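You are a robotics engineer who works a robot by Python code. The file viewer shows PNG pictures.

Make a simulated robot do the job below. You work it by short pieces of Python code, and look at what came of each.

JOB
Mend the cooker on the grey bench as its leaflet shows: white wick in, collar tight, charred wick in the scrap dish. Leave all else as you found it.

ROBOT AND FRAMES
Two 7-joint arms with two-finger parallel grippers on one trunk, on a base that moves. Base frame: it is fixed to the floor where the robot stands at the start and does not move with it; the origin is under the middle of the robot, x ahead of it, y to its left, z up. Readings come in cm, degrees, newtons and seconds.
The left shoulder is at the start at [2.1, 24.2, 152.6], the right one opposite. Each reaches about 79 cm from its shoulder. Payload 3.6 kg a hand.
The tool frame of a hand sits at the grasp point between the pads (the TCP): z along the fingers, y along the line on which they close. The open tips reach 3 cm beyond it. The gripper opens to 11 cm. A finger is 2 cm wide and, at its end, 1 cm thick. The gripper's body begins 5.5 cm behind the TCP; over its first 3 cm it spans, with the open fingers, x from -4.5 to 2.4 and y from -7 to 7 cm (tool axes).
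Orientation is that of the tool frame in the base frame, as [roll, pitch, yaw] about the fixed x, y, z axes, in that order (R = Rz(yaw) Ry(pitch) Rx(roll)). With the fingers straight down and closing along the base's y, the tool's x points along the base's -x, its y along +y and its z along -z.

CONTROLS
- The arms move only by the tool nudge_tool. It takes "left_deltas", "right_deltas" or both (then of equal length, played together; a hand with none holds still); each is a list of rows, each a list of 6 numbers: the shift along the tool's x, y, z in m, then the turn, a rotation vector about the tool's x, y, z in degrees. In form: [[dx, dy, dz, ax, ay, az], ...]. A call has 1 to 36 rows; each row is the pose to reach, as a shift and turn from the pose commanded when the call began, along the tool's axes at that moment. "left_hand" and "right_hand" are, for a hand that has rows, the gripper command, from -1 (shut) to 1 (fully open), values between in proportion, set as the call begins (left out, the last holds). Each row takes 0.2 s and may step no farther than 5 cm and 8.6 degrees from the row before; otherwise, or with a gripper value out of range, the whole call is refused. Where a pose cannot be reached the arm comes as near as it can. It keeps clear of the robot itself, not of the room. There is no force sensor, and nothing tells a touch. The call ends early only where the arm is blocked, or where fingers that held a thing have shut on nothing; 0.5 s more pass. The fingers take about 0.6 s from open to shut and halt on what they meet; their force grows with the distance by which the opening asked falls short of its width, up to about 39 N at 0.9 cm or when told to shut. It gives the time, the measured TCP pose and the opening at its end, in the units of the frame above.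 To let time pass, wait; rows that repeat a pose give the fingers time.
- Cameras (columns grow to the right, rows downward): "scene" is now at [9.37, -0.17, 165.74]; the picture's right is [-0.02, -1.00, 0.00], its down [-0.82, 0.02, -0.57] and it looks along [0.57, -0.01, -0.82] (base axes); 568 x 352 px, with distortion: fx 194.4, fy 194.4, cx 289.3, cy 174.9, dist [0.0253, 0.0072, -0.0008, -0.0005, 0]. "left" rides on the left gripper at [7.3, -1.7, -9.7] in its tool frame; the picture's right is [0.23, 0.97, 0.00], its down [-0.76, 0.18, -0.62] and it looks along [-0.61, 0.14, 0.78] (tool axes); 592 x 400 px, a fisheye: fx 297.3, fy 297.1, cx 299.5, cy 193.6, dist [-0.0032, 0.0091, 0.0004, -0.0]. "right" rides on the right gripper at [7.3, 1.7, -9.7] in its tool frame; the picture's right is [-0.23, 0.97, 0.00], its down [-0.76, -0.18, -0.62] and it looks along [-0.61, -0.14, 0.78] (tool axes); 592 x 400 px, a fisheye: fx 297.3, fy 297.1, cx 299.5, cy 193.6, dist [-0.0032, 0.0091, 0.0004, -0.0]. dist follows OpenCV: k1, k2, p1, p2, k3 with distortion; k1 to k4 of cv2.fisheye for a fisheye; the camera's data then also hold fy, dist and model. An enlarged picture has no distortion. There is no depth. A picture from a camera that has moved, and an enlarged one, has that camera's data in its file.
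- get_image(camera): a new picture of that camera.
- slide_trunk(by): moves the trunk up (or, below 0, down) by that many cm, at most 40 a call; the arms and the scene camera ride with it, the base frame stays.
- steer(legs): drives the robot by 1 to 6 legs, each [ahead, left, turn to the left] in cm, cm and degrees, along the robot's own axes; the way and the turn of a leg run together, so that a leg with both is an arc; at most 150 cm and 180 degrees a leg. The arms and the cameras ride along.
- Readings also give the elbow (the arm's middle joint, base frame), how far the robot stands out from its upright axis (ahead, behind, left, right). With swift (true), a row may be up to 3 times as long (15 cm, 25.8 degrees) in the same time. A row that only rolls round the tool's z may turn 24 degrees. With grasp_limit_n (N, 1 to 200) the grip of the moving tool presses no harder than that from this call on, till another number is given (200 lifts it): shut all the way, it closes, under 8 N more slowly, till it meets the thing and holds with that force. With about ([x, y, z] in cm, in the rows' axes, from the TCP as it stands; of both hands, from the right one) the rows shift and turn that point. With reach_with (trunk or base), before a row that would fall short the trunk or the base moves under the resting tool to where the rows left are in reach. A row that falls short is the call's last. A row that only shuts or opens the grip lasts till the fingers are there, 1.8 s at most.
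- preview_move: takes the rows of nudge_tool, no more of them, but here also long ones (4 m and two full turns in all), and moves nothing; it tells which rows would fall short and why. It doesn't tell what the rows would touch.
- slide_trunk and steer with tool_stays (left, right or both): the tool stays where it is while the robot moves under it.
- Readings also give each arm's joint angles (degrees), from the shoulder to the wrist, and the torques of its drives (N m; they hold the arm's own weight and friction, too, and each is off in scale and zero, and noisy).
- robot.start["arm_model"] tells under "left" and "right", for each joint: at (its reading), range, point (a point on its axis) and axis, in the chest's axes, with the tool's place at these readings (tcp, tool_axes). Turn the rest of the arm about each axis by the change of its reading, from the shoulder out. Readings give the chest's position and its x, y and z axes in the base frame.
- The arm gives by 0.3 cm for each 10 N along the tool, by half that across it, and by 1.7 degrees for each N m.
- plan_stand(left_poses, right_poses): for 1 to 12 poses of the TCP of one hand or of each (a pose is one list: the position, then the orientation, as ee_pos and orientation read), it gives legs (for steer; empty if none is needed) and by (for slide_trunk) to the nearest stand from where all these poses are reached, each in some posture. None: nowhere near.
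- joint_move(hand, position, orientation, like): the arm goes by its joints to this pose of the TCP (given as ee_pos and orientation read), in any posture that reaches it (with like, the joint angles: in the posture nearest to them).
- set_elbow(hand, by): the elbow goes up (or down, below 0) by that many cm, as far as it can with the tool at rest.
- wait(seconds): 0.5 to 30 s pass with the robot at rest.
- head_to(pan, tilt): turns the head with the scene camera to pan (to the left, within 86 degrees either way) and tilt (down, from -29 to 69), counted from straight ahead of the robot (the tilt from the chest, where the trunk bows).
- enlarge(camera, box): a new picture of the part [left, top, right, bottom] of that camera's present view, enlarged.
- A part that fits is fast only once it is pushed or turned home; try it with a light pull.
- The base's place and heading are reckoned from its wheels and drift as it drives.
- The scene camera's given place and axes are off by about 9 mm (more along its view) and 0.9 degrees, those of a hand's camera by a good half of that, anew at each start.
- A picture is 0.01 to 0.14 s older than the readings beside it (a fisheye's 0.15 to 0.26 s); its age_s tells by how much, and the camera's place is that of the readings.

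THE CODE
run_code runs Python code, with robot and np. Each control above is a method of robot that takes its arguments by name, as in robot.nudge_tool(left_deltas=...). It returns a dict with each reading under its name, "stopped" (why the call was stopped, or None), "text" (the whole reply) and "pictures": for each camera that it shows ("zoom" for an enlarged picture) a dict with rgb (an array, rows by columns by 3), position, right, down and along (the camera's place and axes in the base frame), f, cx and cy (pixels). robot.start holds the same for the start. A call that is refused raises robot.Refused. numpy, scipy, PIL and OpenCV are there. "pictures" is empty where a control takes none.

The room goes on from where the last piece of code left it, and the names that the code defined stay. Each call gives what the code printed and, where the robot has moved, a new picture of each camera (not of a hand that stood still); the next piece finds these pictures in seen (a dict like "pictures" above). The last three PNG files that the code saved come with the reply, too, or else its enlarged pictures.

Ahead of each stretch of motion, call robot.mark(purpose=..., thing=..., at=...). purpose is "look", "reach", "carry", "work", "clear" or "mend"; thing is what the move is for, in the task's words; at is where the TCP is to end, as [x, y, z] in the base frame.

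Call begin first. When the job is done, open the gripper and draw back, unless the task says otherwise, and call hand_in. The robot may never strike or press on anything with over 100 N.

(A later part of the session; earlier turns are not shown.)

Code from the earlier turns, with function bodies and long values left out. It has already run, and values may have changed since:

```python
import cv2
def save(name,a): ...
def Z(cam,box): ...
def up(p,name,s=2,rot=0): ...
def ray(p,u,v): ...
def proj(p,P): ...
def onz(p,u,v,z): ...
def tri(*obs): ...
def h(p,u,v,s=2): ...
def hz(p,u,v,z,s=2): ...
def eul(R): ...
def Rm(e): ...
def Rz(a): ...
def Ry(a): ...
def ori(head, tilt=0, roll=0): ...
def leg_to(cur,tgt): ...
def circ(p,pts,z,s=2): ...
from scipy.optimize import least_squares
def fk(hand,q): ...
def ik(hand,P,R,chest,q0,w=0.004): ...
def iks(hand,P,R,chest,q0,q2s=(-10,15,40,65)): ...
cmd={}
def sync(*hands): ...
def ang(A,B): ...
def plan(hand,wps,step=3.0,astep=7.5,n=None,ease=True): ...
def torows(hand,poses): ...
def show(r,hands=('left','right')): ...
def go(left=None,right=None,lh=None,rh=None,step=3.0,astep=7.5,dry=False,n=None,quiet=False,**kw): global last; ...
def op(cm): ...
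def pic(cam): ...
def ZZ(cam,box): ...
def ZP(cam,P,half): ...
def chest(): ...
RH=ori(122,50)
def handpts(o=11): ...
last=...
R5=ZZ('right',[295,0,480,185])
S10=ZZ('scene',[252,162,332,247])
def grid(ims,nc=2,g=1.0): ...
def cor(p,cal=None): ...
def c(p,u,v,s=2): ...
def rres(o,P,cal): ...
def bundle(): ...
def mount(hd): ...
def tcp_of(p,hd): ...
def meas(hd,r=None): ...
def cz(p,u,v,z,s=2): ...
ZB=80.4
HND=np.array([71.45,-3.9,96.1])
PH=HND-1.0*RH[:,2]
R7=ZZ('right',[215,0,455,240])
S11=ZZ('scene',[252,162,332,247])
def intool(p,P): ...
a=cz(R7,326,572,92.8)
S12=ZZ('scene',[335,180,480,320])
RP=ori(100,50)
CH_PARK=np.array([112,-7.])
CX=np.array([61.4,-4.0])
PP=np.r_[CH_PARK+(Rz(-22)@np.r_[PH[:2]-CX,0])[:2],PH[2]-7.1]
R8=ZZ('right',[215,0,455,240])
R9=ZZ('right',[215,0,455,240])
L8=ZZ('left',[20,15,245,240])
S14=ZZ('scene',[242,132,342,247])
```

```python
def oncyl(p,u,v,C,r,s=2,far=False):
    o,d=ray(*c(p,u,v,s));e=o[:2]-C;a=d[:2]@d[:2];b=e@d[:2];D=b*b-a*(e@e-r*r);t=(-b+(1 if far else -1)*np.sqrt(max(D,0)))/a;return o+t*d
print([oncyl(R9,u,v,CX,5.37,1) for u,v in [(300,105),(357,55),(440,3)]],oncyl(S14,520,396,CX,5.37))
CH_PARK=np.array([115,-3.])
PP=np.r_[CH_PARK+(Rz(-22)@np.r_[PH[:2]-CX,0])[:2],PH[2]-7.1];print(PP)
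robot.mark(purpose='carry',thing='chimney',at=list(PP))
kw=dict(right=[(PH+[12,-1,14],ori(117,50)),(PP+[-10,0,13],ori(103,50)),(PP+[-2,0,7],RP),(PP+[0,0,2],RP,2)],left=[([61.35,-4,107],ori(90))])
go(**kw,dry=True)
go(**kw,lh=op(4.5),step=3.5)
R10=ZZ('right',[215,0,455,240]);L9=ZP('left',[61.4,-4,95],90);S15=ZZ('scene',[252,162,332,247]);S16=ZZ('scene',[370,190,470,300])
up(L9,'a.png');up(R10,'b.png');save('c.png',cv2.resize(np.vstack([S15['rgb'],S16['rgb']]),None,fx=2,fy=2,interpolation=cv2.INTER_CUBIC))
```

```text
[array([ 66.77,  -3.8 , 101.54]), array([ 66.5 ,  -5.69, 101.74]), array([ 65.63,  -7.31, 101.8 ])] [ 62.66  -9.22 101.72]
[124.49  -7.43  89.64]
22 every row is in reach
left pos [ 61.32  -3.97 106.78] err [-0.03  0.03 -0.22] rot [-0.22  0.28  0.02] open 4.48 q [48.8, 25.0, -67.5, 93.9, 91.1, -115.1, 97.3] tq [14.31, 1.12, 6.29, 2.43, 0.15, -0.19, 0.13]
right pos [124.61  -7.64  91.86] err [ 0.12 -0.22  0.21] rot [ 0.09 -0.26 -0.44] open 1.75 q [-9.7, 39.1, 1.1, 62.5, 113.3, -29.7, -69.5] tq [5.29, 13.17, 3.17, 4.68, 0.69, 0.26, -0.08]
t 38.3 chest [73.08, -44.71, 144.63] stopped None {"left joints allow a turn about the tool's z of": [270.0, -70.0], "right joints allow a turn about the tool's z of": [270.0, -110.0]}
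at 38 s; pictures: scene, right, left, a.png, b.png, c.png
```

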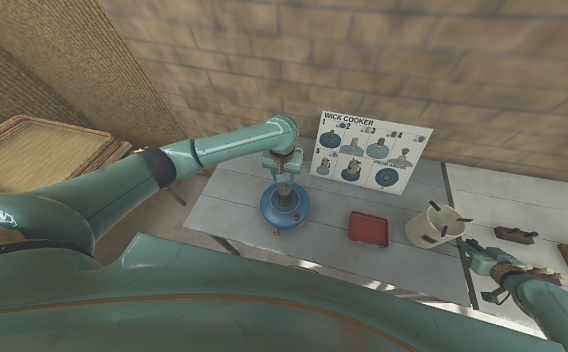

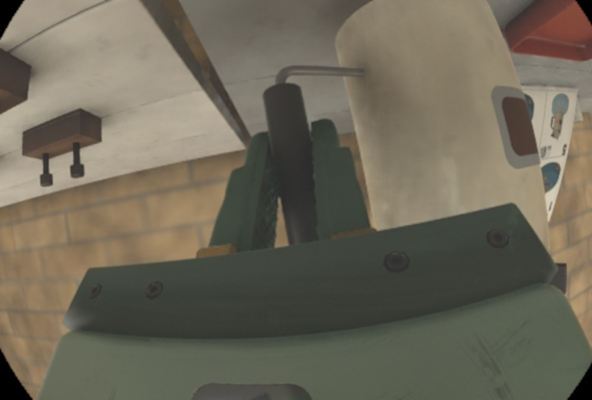

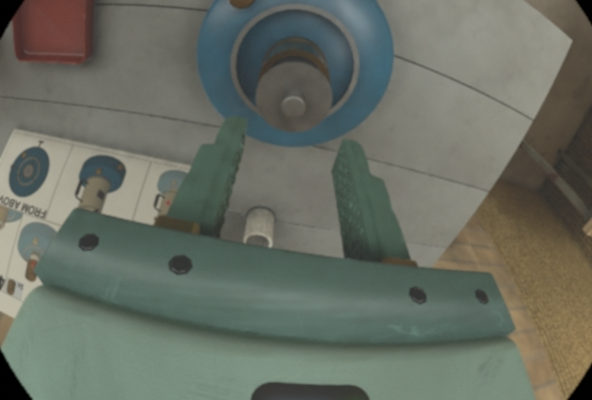

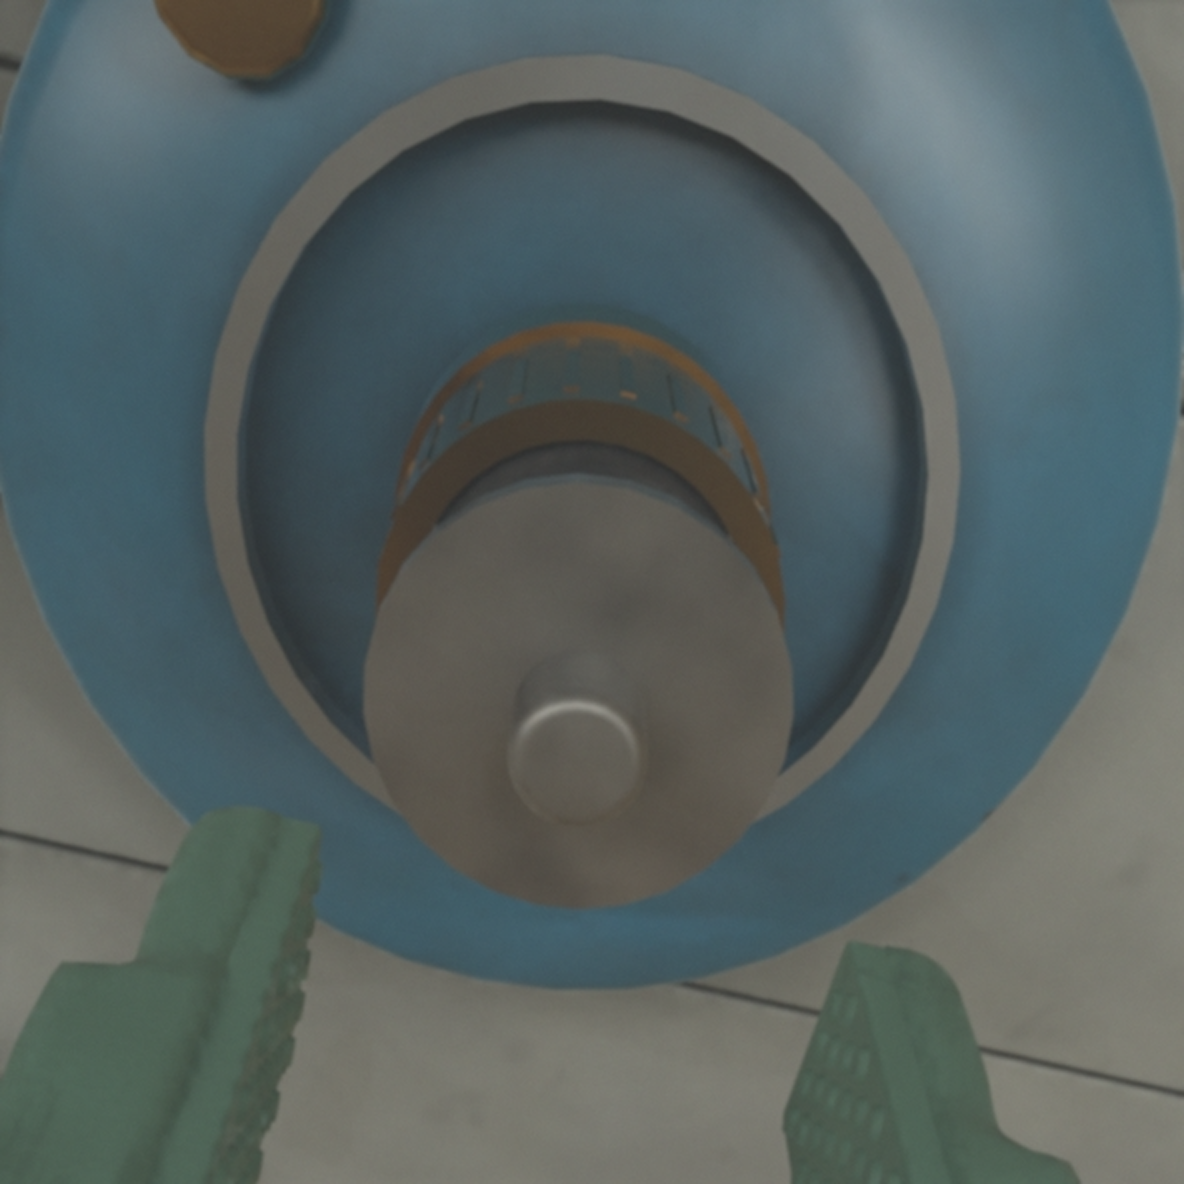

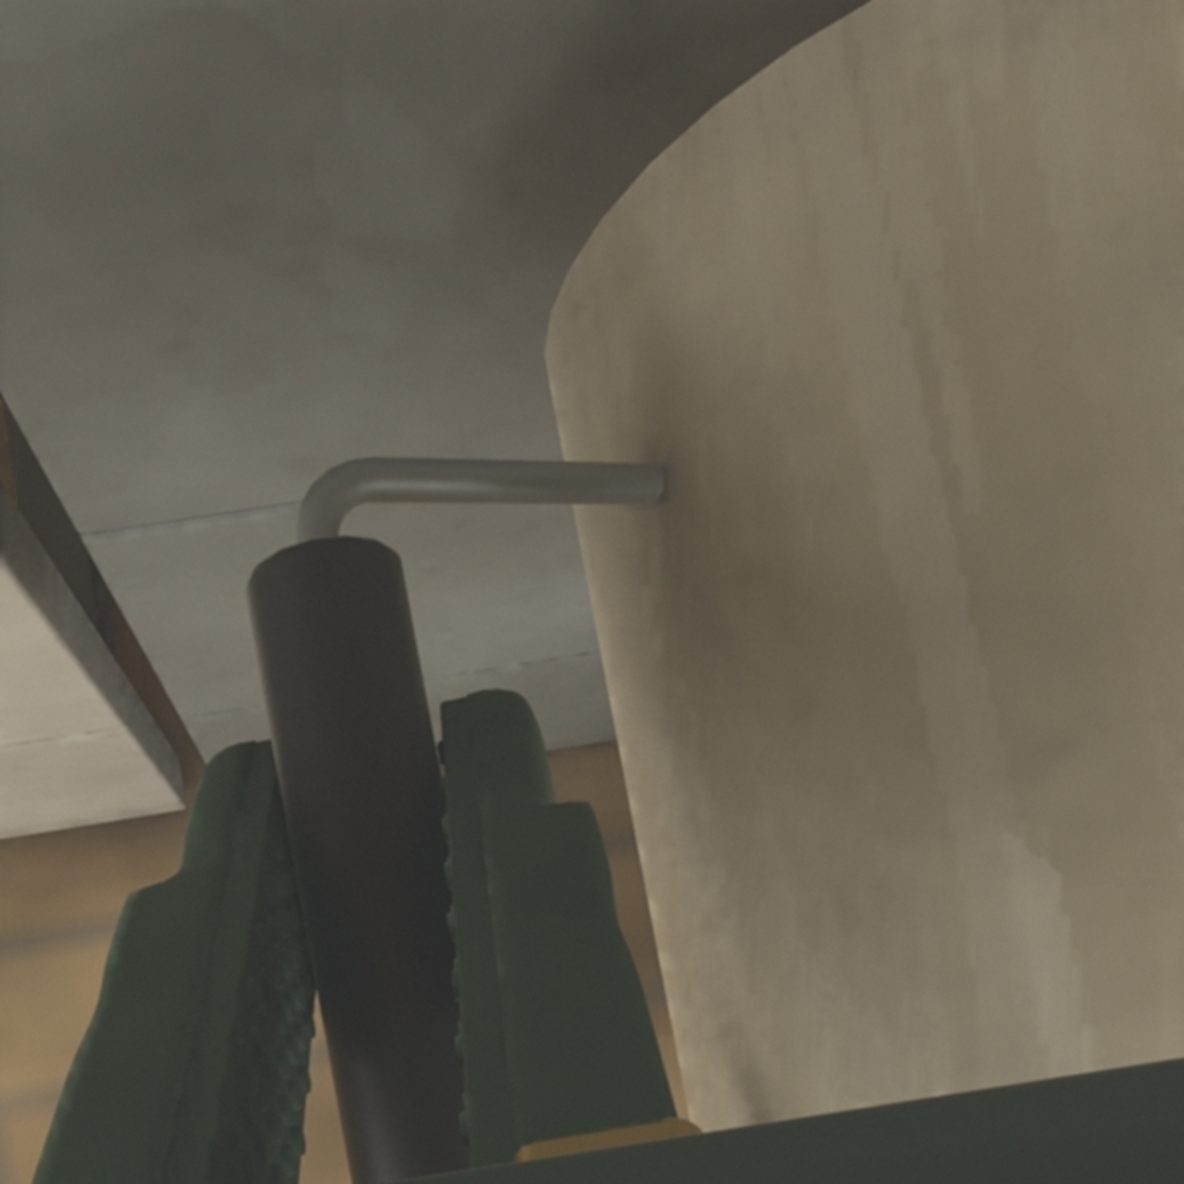

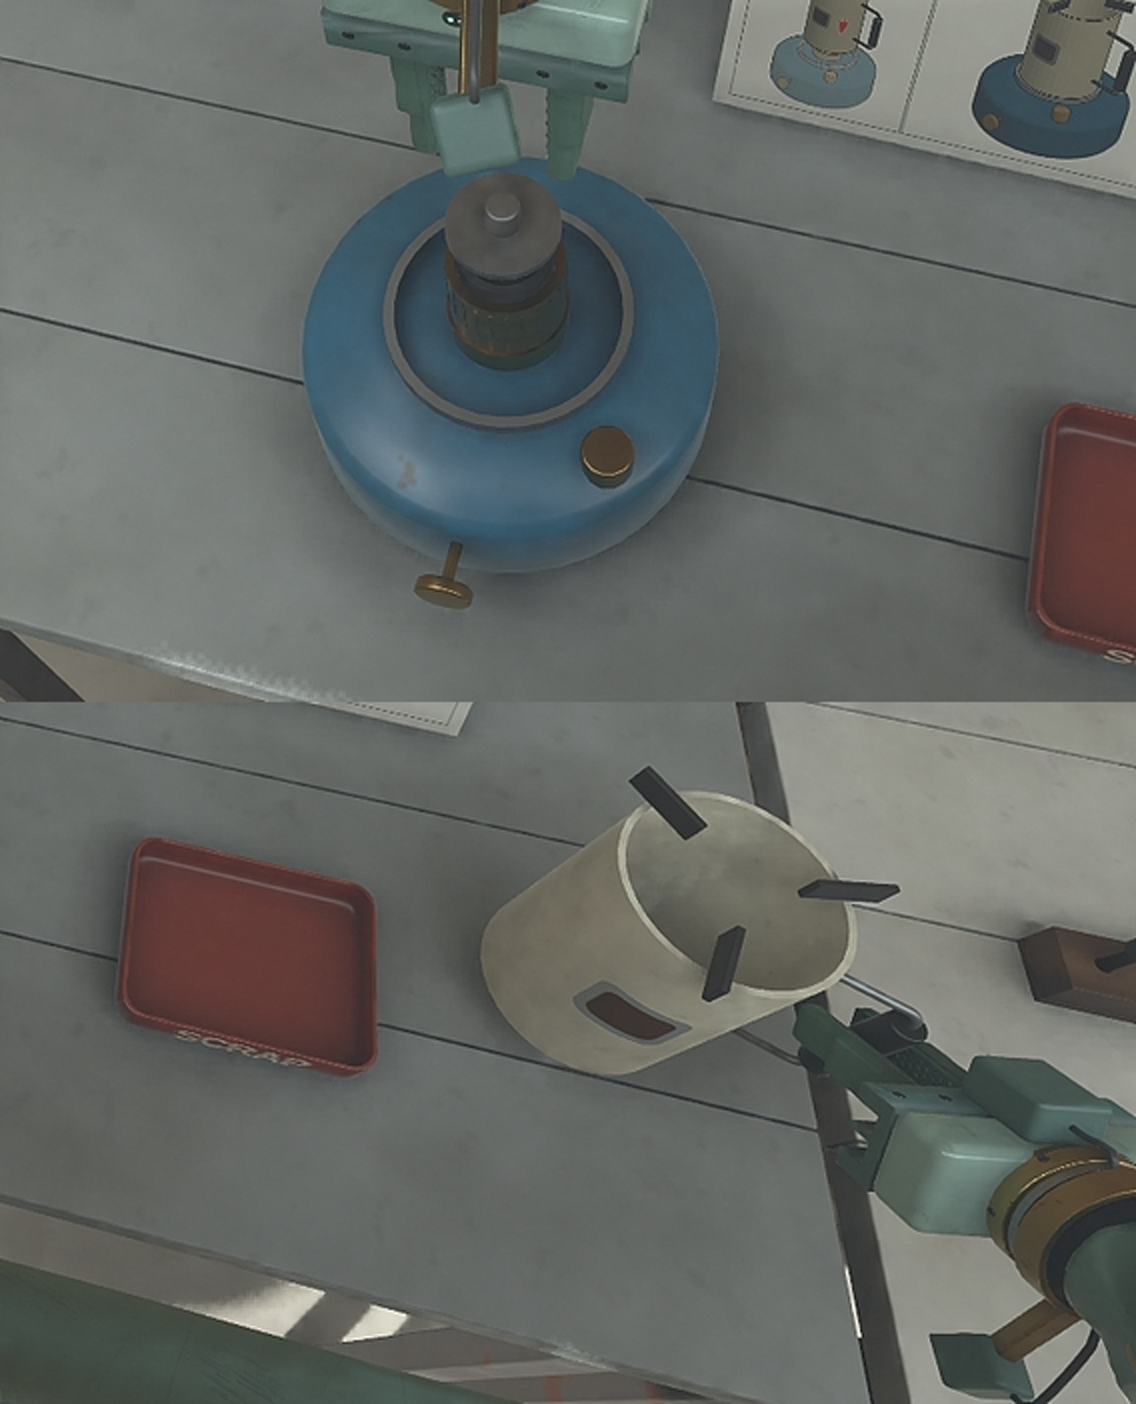

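```python
for z in (80,80.5,81): print(z,'seam1',cz(L9,3,62,z)[:2],cz(S15,700,480,z)[:2],cz(S15,290,380,z)[:2],cz(L9,1183,412,z)[:2],'seam2',cz(L9,3,833,z)[:2],cz(S15,660,202,z)[:2],cz(R7,100,262,z)[:2],cz(R10,200,517,z)[:2],cz(S16,580,143,z)[:2])
print(tri(c(L9,577,762),c(S15,502,206)))
from scipy.ndimage import map_coordinates,gaussian_filter
def cpts(C,z,r,th): return np.c_[C[0]+r*np.cos(th),C[1]+r*np.sin(th),np.full(len(th),z)]
def fitc(P):
    A=np.c_[2*P,np.ones(len(P))];x=np.linalg.lstsq(A,(P**2).sum(1),rcond=None)[0];x0=[x[0],x[1],np.sqrt(x[2]+x[:2]@x[:2])]
    s=least_squares(lambda x:np.linalg.norm(P-x[:2],axis=1)-x[2],x0,loss='cauchy',f_scale=0.02);return np.r_[s.x,np.median(abs(s.fun))]
def edges(p,C,z,r,rng=(0,360),w=5,sign=0,n=90):
    q=cor(p);th=np.radians(np.linspace(*rng,n));a=proj(q,cpts(C,z,r,th));b=proj(q,cpts(C,z,r,th+1e-3));t=b-a;t/=np.linalg.norm(t,axis=1)[:,None];nr=np.c_[t[:,1],-t[:,0]]
    o=proj(q,cpts(C,z,r+.01,th))-a;nr*=np.sign((nr*o).sum(1))[:,None]
    im=gaussian_filter(p['rgb'].astype(float),(0.8,0.8,0));ss=np.arange(-w,w+.01,.25);out=[]
    for A,N in zip(a,nr):
        xy=A+ss[:,None]*N
        if xy.min()<1 or xy[:,0].max()>im.shape[1]-2 or xy[:,1].max()>im.shape[0]-2: continue
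        v=np.stack([map_coordinates(im[...,k],[xy[:,1],xy[:,0]],order=1) for k in range(3)],1);g=np.gradient(gaussian_filter(v,(2,0)),axis=0)
        m=np.linalg.norm(g,axis=1) if sign==0 else sign*g.sum(1);i=m.argmax()
        if 0<i<len(ss)-1: out.append(xy[i])
    return np.array(out)
def ecirc(p,C,z,r,rng=(0,360),w=5,sign=0):
    for ww in (w,min(w,3)):
        E=edges(p,C,z,r,rng,ww,sign);q=cor(p);f=fitc(np.array([onz(q,u,v,z)[:2] for u,v in E]));C,r=f[:2],f[2]
    return f,E
def EZ(p,E,z): q=cor(p);return fitc(np.array([onz(q,u,v,z)[:2] for u,v in E]))
def mc(p,pts,z,s=2): return circ(cor(p),pts,z,s)
def ov(p,circles,name,s=2,g=0.8):
    im=cv2.resize((255*(p['rgb']/255.)**g).astype(np.uint8),None,fx=s,fy=s,interpolation=cv2.INTER_CUBIC);q=cor(p)
    for C,z,r in circles:
        for u,v in (proj(q,cpts(C,z,r,np.linspace(0,2*np.pi,72)))+.5)*s-.5: cv2.circle(im,(int(round(u)),int(round(v))),1,(255,255,0),-1)
    save(name,im)
ring=[(206,450),(270,220),(440,82),(600,55),(780,125),(910,280),(960,470),(905,690),(790,802),(350,780),(235,620)]
disc=[(364,700),(400,565),(480,505),(580,485),(700,517),(770,600),(794,700),(745,835),(580,908),(420,838)]
for z in (88,88.5,89):
    f=mc(L9,ring,z);g=mc(S15,[(384,310),(420,238),(600,235),(634,312),(595,395),(510,427),(420,390)],z);print('ring',z,ecirc(L9,f[:2],z,f[2],(130,410))[0],ecirc(S15,g[:2],z,g[2],(140,420),2)[0])
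for z in (97,97.5,98):
    f=mc(L9,disc,z);g=mc(S15,[(445,226),(462,187),(503,173),(545,187),(562,226),(545,263),(503,278),(462,262)],z);print('disc',z,f,g)
for z in (93,93.5,94,94.5): print('collar top',z,mc(L9,[(378,590),(400,505),(470,432),(580,399),(690,432),(762,520),(785,615)],z),mc(L9,[(438,523),(500,462),(580,440),(665,464),(727,533)],z))
L10=ZP('left',[60,24.5,84],40);S17=ZZ('scene',[272,178,300,212]);up(L10,'a.png');save('b.png',grid([cv2.resize(S17['rgb'],None,fx=3,fy=3,interpolation=cv2.INTER_CUBIC)],1,0.6))
```

```text
80 seam1 [72.9  -6.95] [71.99 -7.01] [49.83 -6.61] [49.24 -6.54] seam2 [72.94  8.5 ] [66.82  8.55] [69.85  8.74] [126.8    7.82] [118.08   7.68]
80.5 seam1 [72.76 -7.  ] [71.98 -7.19] [49.97 -6.8 ] [49.43 -6.6 ] seam2 [72.8   8.23] [66.85  8.27] [70.04  8.06] [126.73   6.76] [117.79   7.4 ]
81 seam1 [72.62 -7.06] [71.98 -7.38] [50.1  -6.99] [49.61 -6.66] seam2 [72.66  7.96] [66.88  7.98] [70.23  7.38] [126.65   5.7 ] [117.5    7.12]
(array([61.27, -3.94, 98.78]), [0.004829987487377111, 0.00482998748737787])
ring 88 [61.24 -3.72  6.24  0.01] [61.19 -3.59  6.13  0.  ]
ring 88.5 [61.27 -3.85  6.13  0.01] [61.27 -3.82  6.09  0.  ]
ring 89 [61.29 -3.98  6.02  0.01] [61.34 -4.05  6.04  0.  ]
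disc 97 [61.24 -3.84  2.64  0.02] [61.27 -3.85  2.63  0.03]
disc 97.5 [61.27 -4.03  2.58  0.02] [61.35 -4.11  2.61  0.03]
disc 98 [61.31 -4.21  2.51  0.02] [61.43 -4.37  2.58  0.03]
collar top 93 [61.21 -3.63  2.91  0.02] [61.21 -3.69  2.35  0.01]
collar top 93.5 [61.24 -3.78  2.85  0.02] [61.24 -3.85  2.3   0.01]
collar top 94 [61.27 -3.94  2.78  0.02] [61.27 -4.01  2.25  0.01]
collar top 94.5 [61.3  -4.1   2.72  0.02] [61.3  -4.16  2.2   0.01]
at 38 s; pictures: a.png, b.png
```

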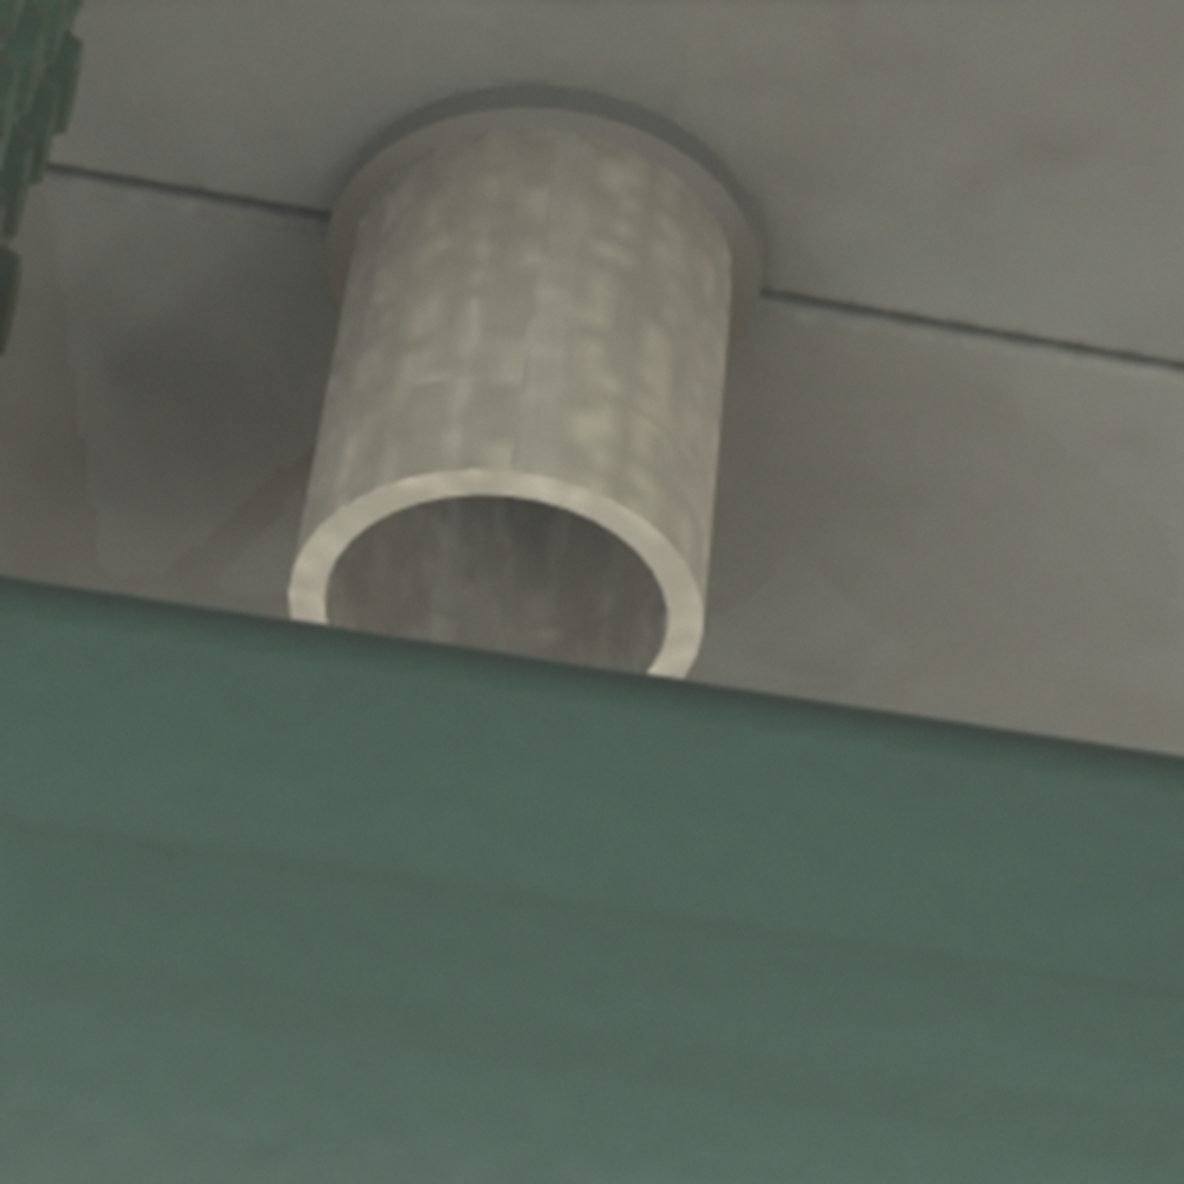

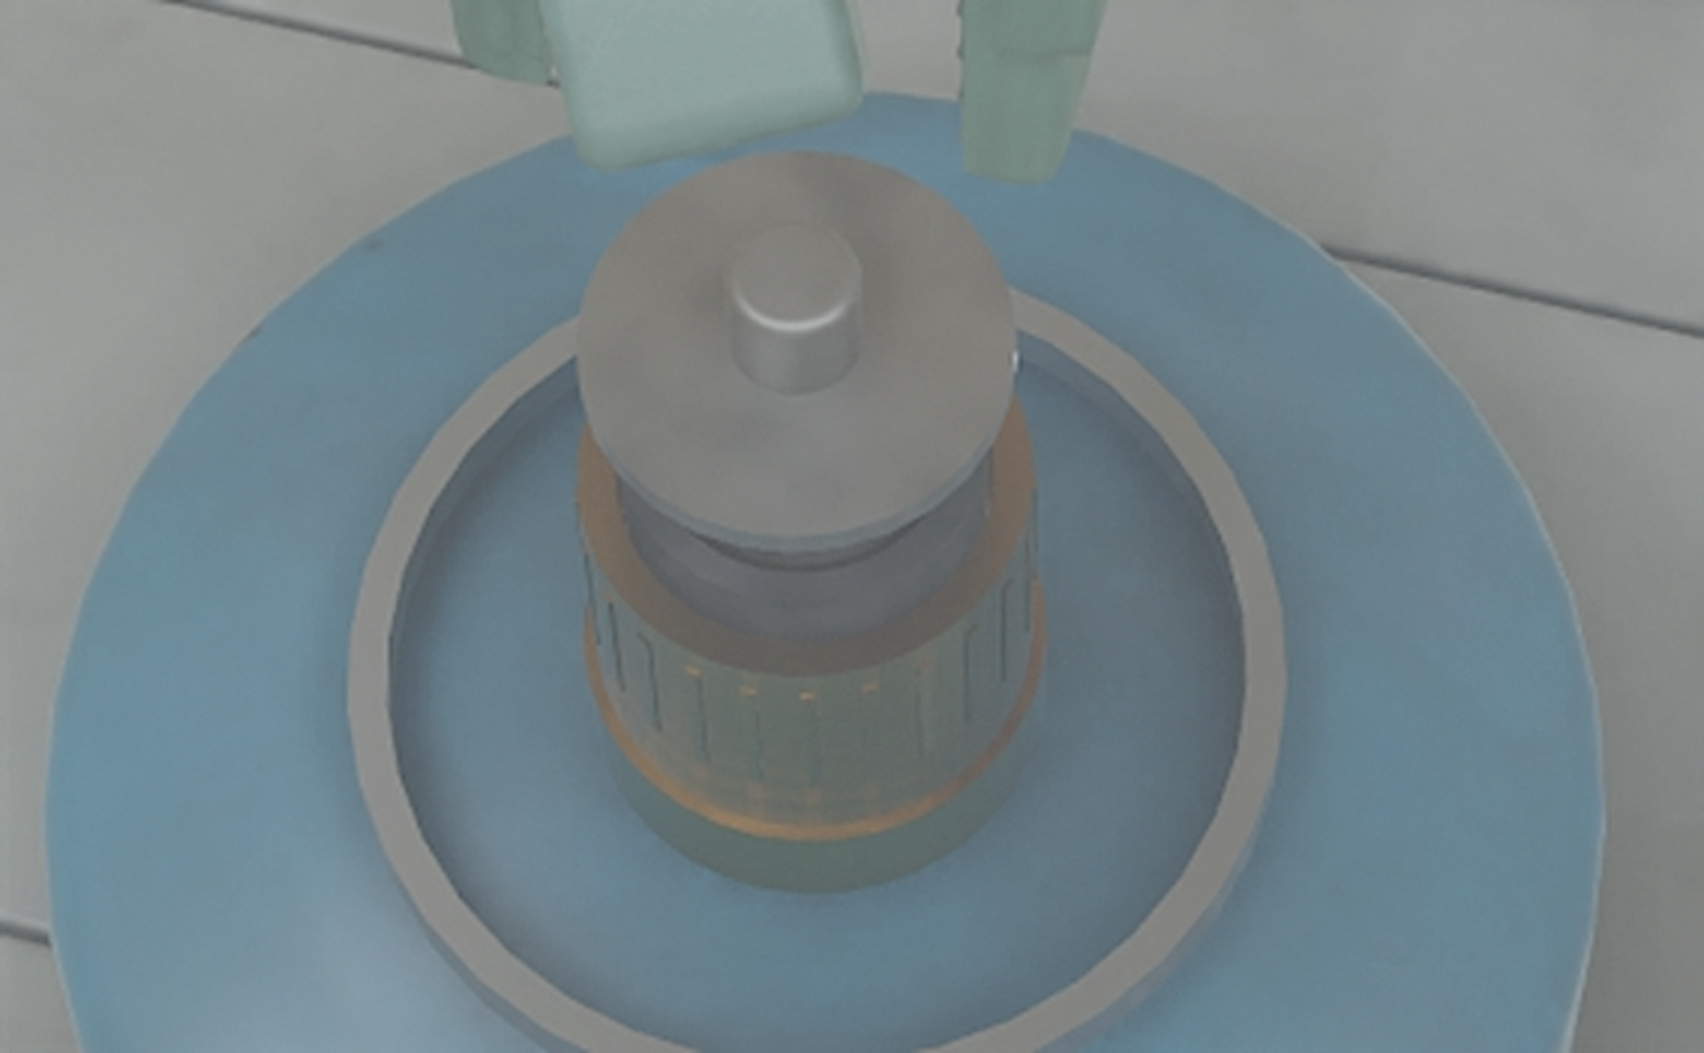

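```python
ZB=80.15;CX=np.array([61.27,-3.94])
PP[2]=88.75
robot.mark(purpose='carry',thing='chimney',at=list(PP))
go(right=[(PP+[0,0,.6],RP,1.2),(PP,RP,.4)],left=[([61.3,-3.97,100.8],ori(90),2)])
R11=ZZ('right',[215,0,455,240]);L11=ZP('left',[61.27,-3.94,97],90);S18=ZZ('scene',[370,190,470,300])
up(L11,'a.png');up(R11,'b.png');up(S18,'c.png')
```

```text
left pos [ 61.04  -3.96 100.61] err [-0.26  0.01 -0.19] rot [-0.31  0.23 -0.11] open 4.48 q [42.8, 22.4, -66.7, 85.4, 80.3, -105.8, 87.4] tq [13.97, 1.39, 5.72, 3.3, 0.02, -0.22, 0.16]
right pos [124.57  -7.59  88.9 ] err [ 0.08 -0.16  0.15] rot [-0.1   0.01 -0.32] open 1.75 q [-4.1, 34.1, 4.1, 52.1, 116.5, -35.1, -78.8] tq [6.91, 11.9, 2.63, 4.51, 0.81, -0.11, -0.17]
t 39.7 chest [73.1, -44.68, 144.54] stopped None {"left joints allow a turn about the tool's z of": [260.0, -110.0], "right joints allow a turn about the tool's z of": [280.0, -90.0]}
at 40 s; pictures: scene, right, left, a.png, b.png, c.png
```

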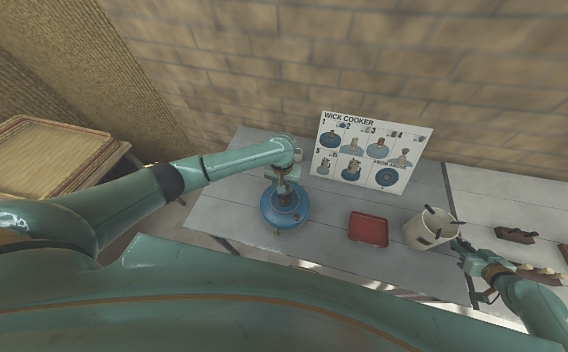

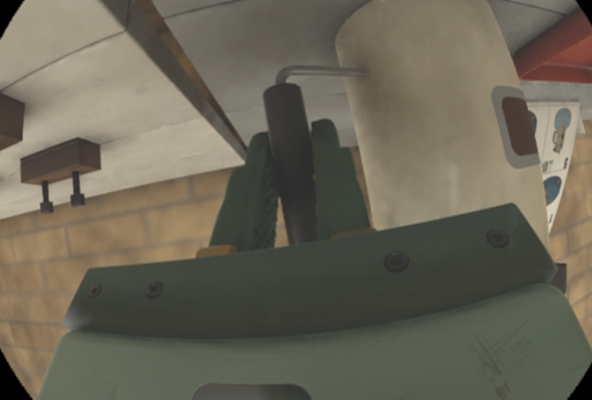

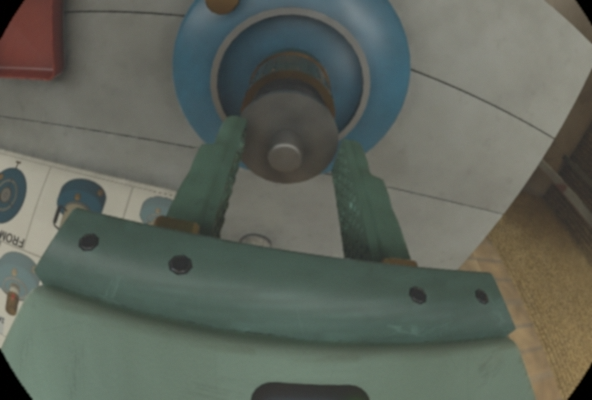

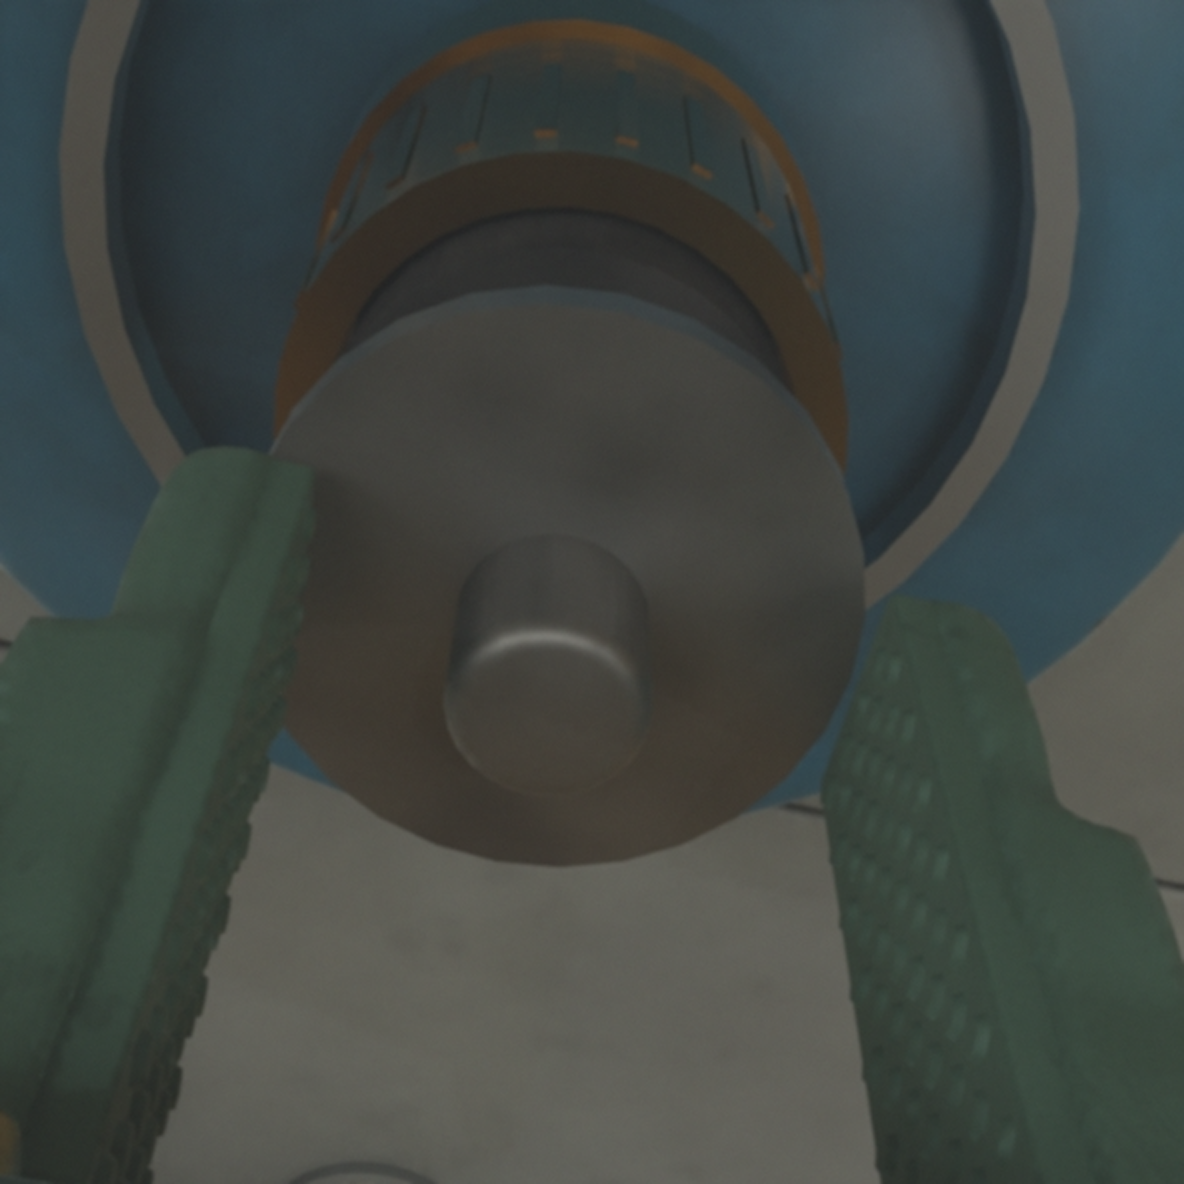

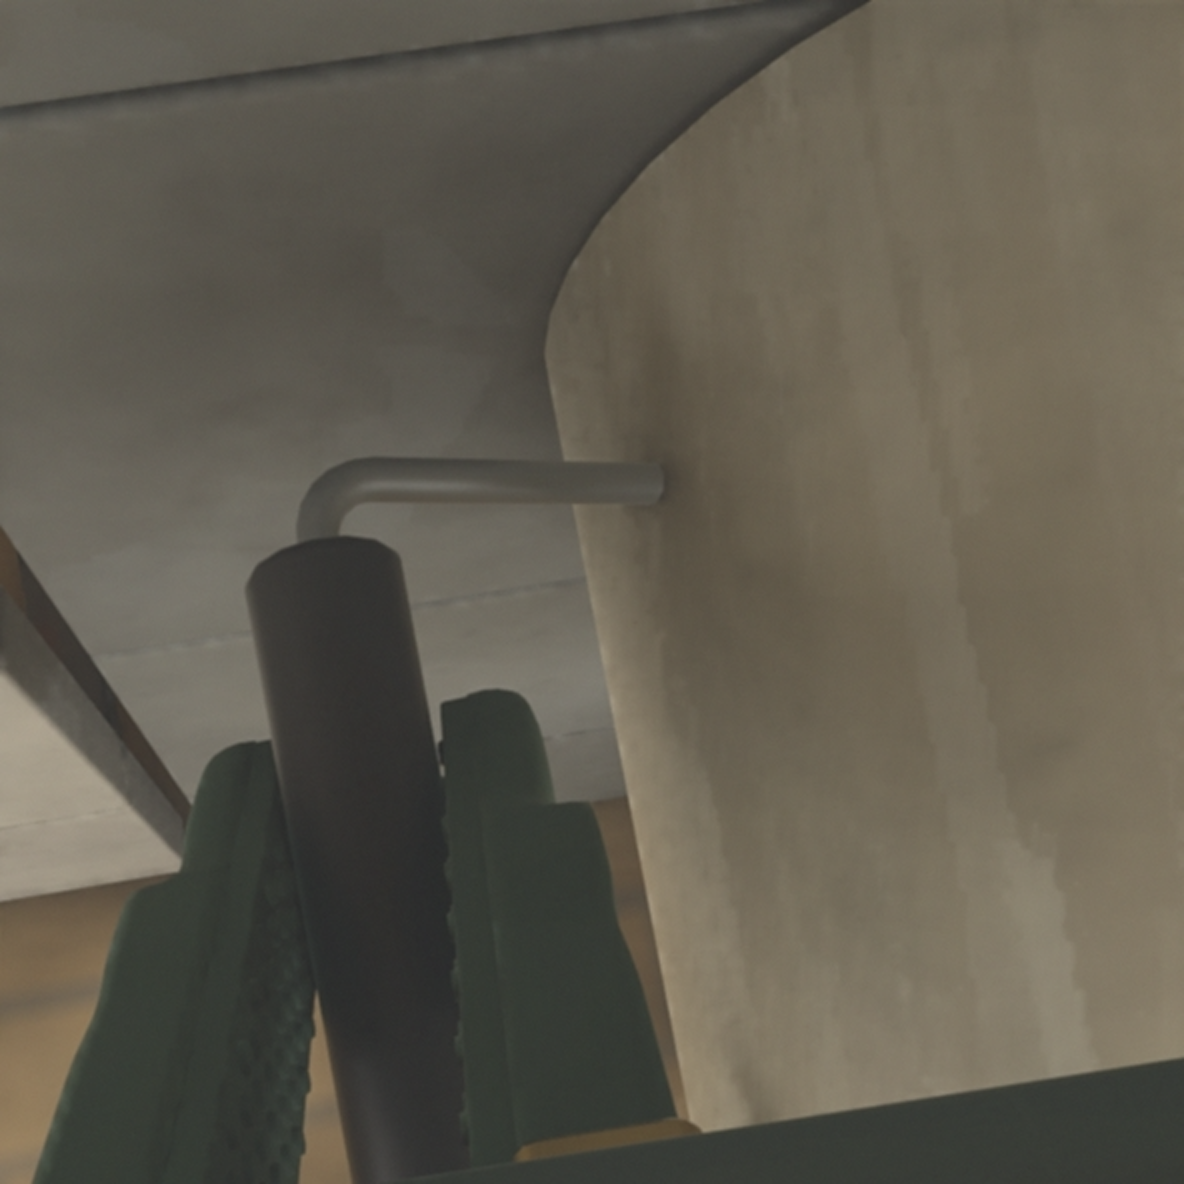

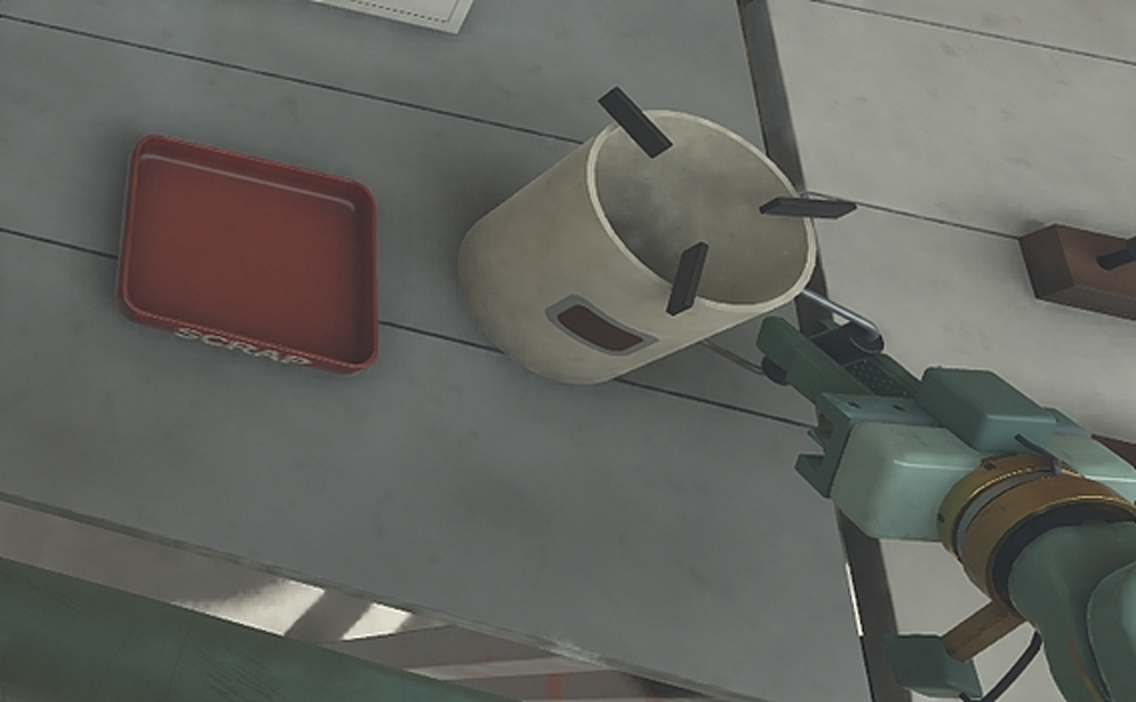

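```python
print(last['left_ee_pos'],last['left_orientation'])
a=cz(L11,547,708,98.78);print(a,intool(L11,a))
for z in (97.0,97.25,97.5):
    f=mc(L11,[(290,425),(400,337),(545,305),(690,337),(800,420),(855,530),(862,640),(810,760),(690,843),(560,866),(420,838),(290,730)],z);print(z,f,intool(L11,[f[0],f[1],z]))
for z in (88.5,88.8,89.1):
    f=mc(L11,[(80,20),(60,160),(85,335),(155,480),(880,600),(1000,470),(1068,300),(1078,200),(1050,20)],z);print(z,f,intool(L11,[f[0],f[1],z]))
for z in (93.7,94,94.3):
    f=mc(L11,[(276,420),(300,305),(400,198),(550,151),(700,190),(810,300),(848,440)],z);print(z,f,intool(L11,[f[0],f[1],z]))
for z in (79.8,80.1,80.4): print(z,cz(R11,400,55,z),cz(S18,800,423,z),cz(R11,200,643,z),cz(R10,200,517,z))
```

```text
[61.21, -3.94, 100.61] [179.8, -0.2, -90.1]
[61.29 -3.96 98.78] [-0.01 -0.26  1.83]
97.0 [61.24 -3.75  2.65  0.02] [-0.23 -0.22  3.61]
97.25 [61.27 -3.89  2.6   0.02] [-0.09 -0.24  3.36]
97.5 [61.29 -4.03  2.55  0.02] [ 0.05 -0.26  3.11]
88.5 [61.3  -3.77  6.14  0.01] [-0.26 -0.31 12.1 ]
88.8 [61.31 -3.87  6.06  0.01] [-0.16 -0.32 11.81]
89.1 [61.33 -3.97  5.97  0.01] [-0.06 -0.33 11.51]
93.7 [61.27 -3.77  2.83  0.01] [-0.23 -0.26  6.91]
94 [61.29 -3.9   2.77  0.01] [-0.1  -0.28  6.61]
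94.3 [61.31 -4.03  2.72  0.01] [ 0.04 -0.29  6.31]
79.8 [122.74  -7.63  79.8 ] [128.67  -7.86  79.8 ] [127.23   8.4   79.8 ] [126.83   8.25  79.8 ]
80.1 [122.8   -7.98  80.1 ] [128.46  -7.96  80.1 ] [127.16   7.58  80.1 ] [126.79   7.61  80.1 ]
80.4 [122.86  -8.33  80.4 ] [128.24  -8.07  80.4 ] [127.09   6.75  80.4 ] [126.74   6.97  80.4 ]
at 40 s; pictures: none, as the robot has not moved
```

```python
CHP=meas('right');CHPcmd=cmd['right']
robot.mark(purpose='reach',thing='flame spreader',at=[61.28,-3.94,100.55])
go(left=[([61.5,-3.96,100.72],ori(90))],right=[(PP,RP)],lh=-1,rh=op(4.0),n=3)
L12=ZZ('left',[200,20,380,200]);SPG=meas('left');R12=ZZ('right',[215,0,455,240])
robot.mark(purpose='carry',thing='flame spreader',at=[44,2,86.5])
go(left=[([61.5,-3.96,102.5],None,.8),([61.5,-3.96,106.5],None,2)],right=[(PP-7*RP[:,2],RP,2)])
L13=ZZ('left',[200,20,380,200]);S19=ZZ('scene',[262,160,312,220])
save('a.png',grid([L12['rgb'],L13['rgb'],R11['rgb'],R12['rgb']],g=0.7));up(S19,'b.png',3)
```

```text
left pos [ 61.45  -3.97 100.61] err [-0.05 -0.01 -0.11] rot [ 0.19  0.42 -0.13] open 1.46 q [42.7, 22.0, -67.0, 85.4, 79.7, -105.8, 87.8] tq [13.68, 0.12, 5.28, 2.52, 0.3, -0.16, 0.17]
right pos [124.55  -7.52  88.94] err [ 0.06 -0.1   0.19] rot [ 0.2  -0.07 -0.3 ] open 4.06 q [-4.1, 33.9, 4.5, 52.0, 116.5, -35.1, -79.4] tq [5.38, 11.3, 1.95, 3.71, 0.42, -0.07, -0.31]
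t 40.8 chest [73.07, -44.7, 144.54] stopped None {"left joints allow a turn about the tool's z of": [260.0, -110.0], "right joints allow a turn about the tool's z of": [280.0, -90.0]}
left pos [ 61.32  -3.91 106.38] err [-0.18  0.05 -0.12] rot [ 0.06  0.3  -0.14] open 1.46 q [47.9, 24.6, -66.7, 93.4, 90.0, -115.3, 96.7] tq [14.89, 0.68, 6.35, 2.47, 0.05, -0.15, 0.14]
right pos [125.37 -12.82  93.33] err [-0.05 -0.11  0.08] rot [ 0.05 -0.09 -0.34] open 4.06 q [-22.6, 40.2, 8.4, 72.5, 115.5, -29.7, -69.5] tq [3.13, 11.27, 3.57, 2.91, 0.48, -0.06, -0.4]
t 42.6 chest [73.08, -44.7, 144.54] stopped None {"left joints allow a turn about the tool's z of": [260.0, -70.0], "right joints allow a turn about the tool's z of": [270.0, -110.0]}
at 43 s; pictures: scene, right, left, a.png, b.png
```

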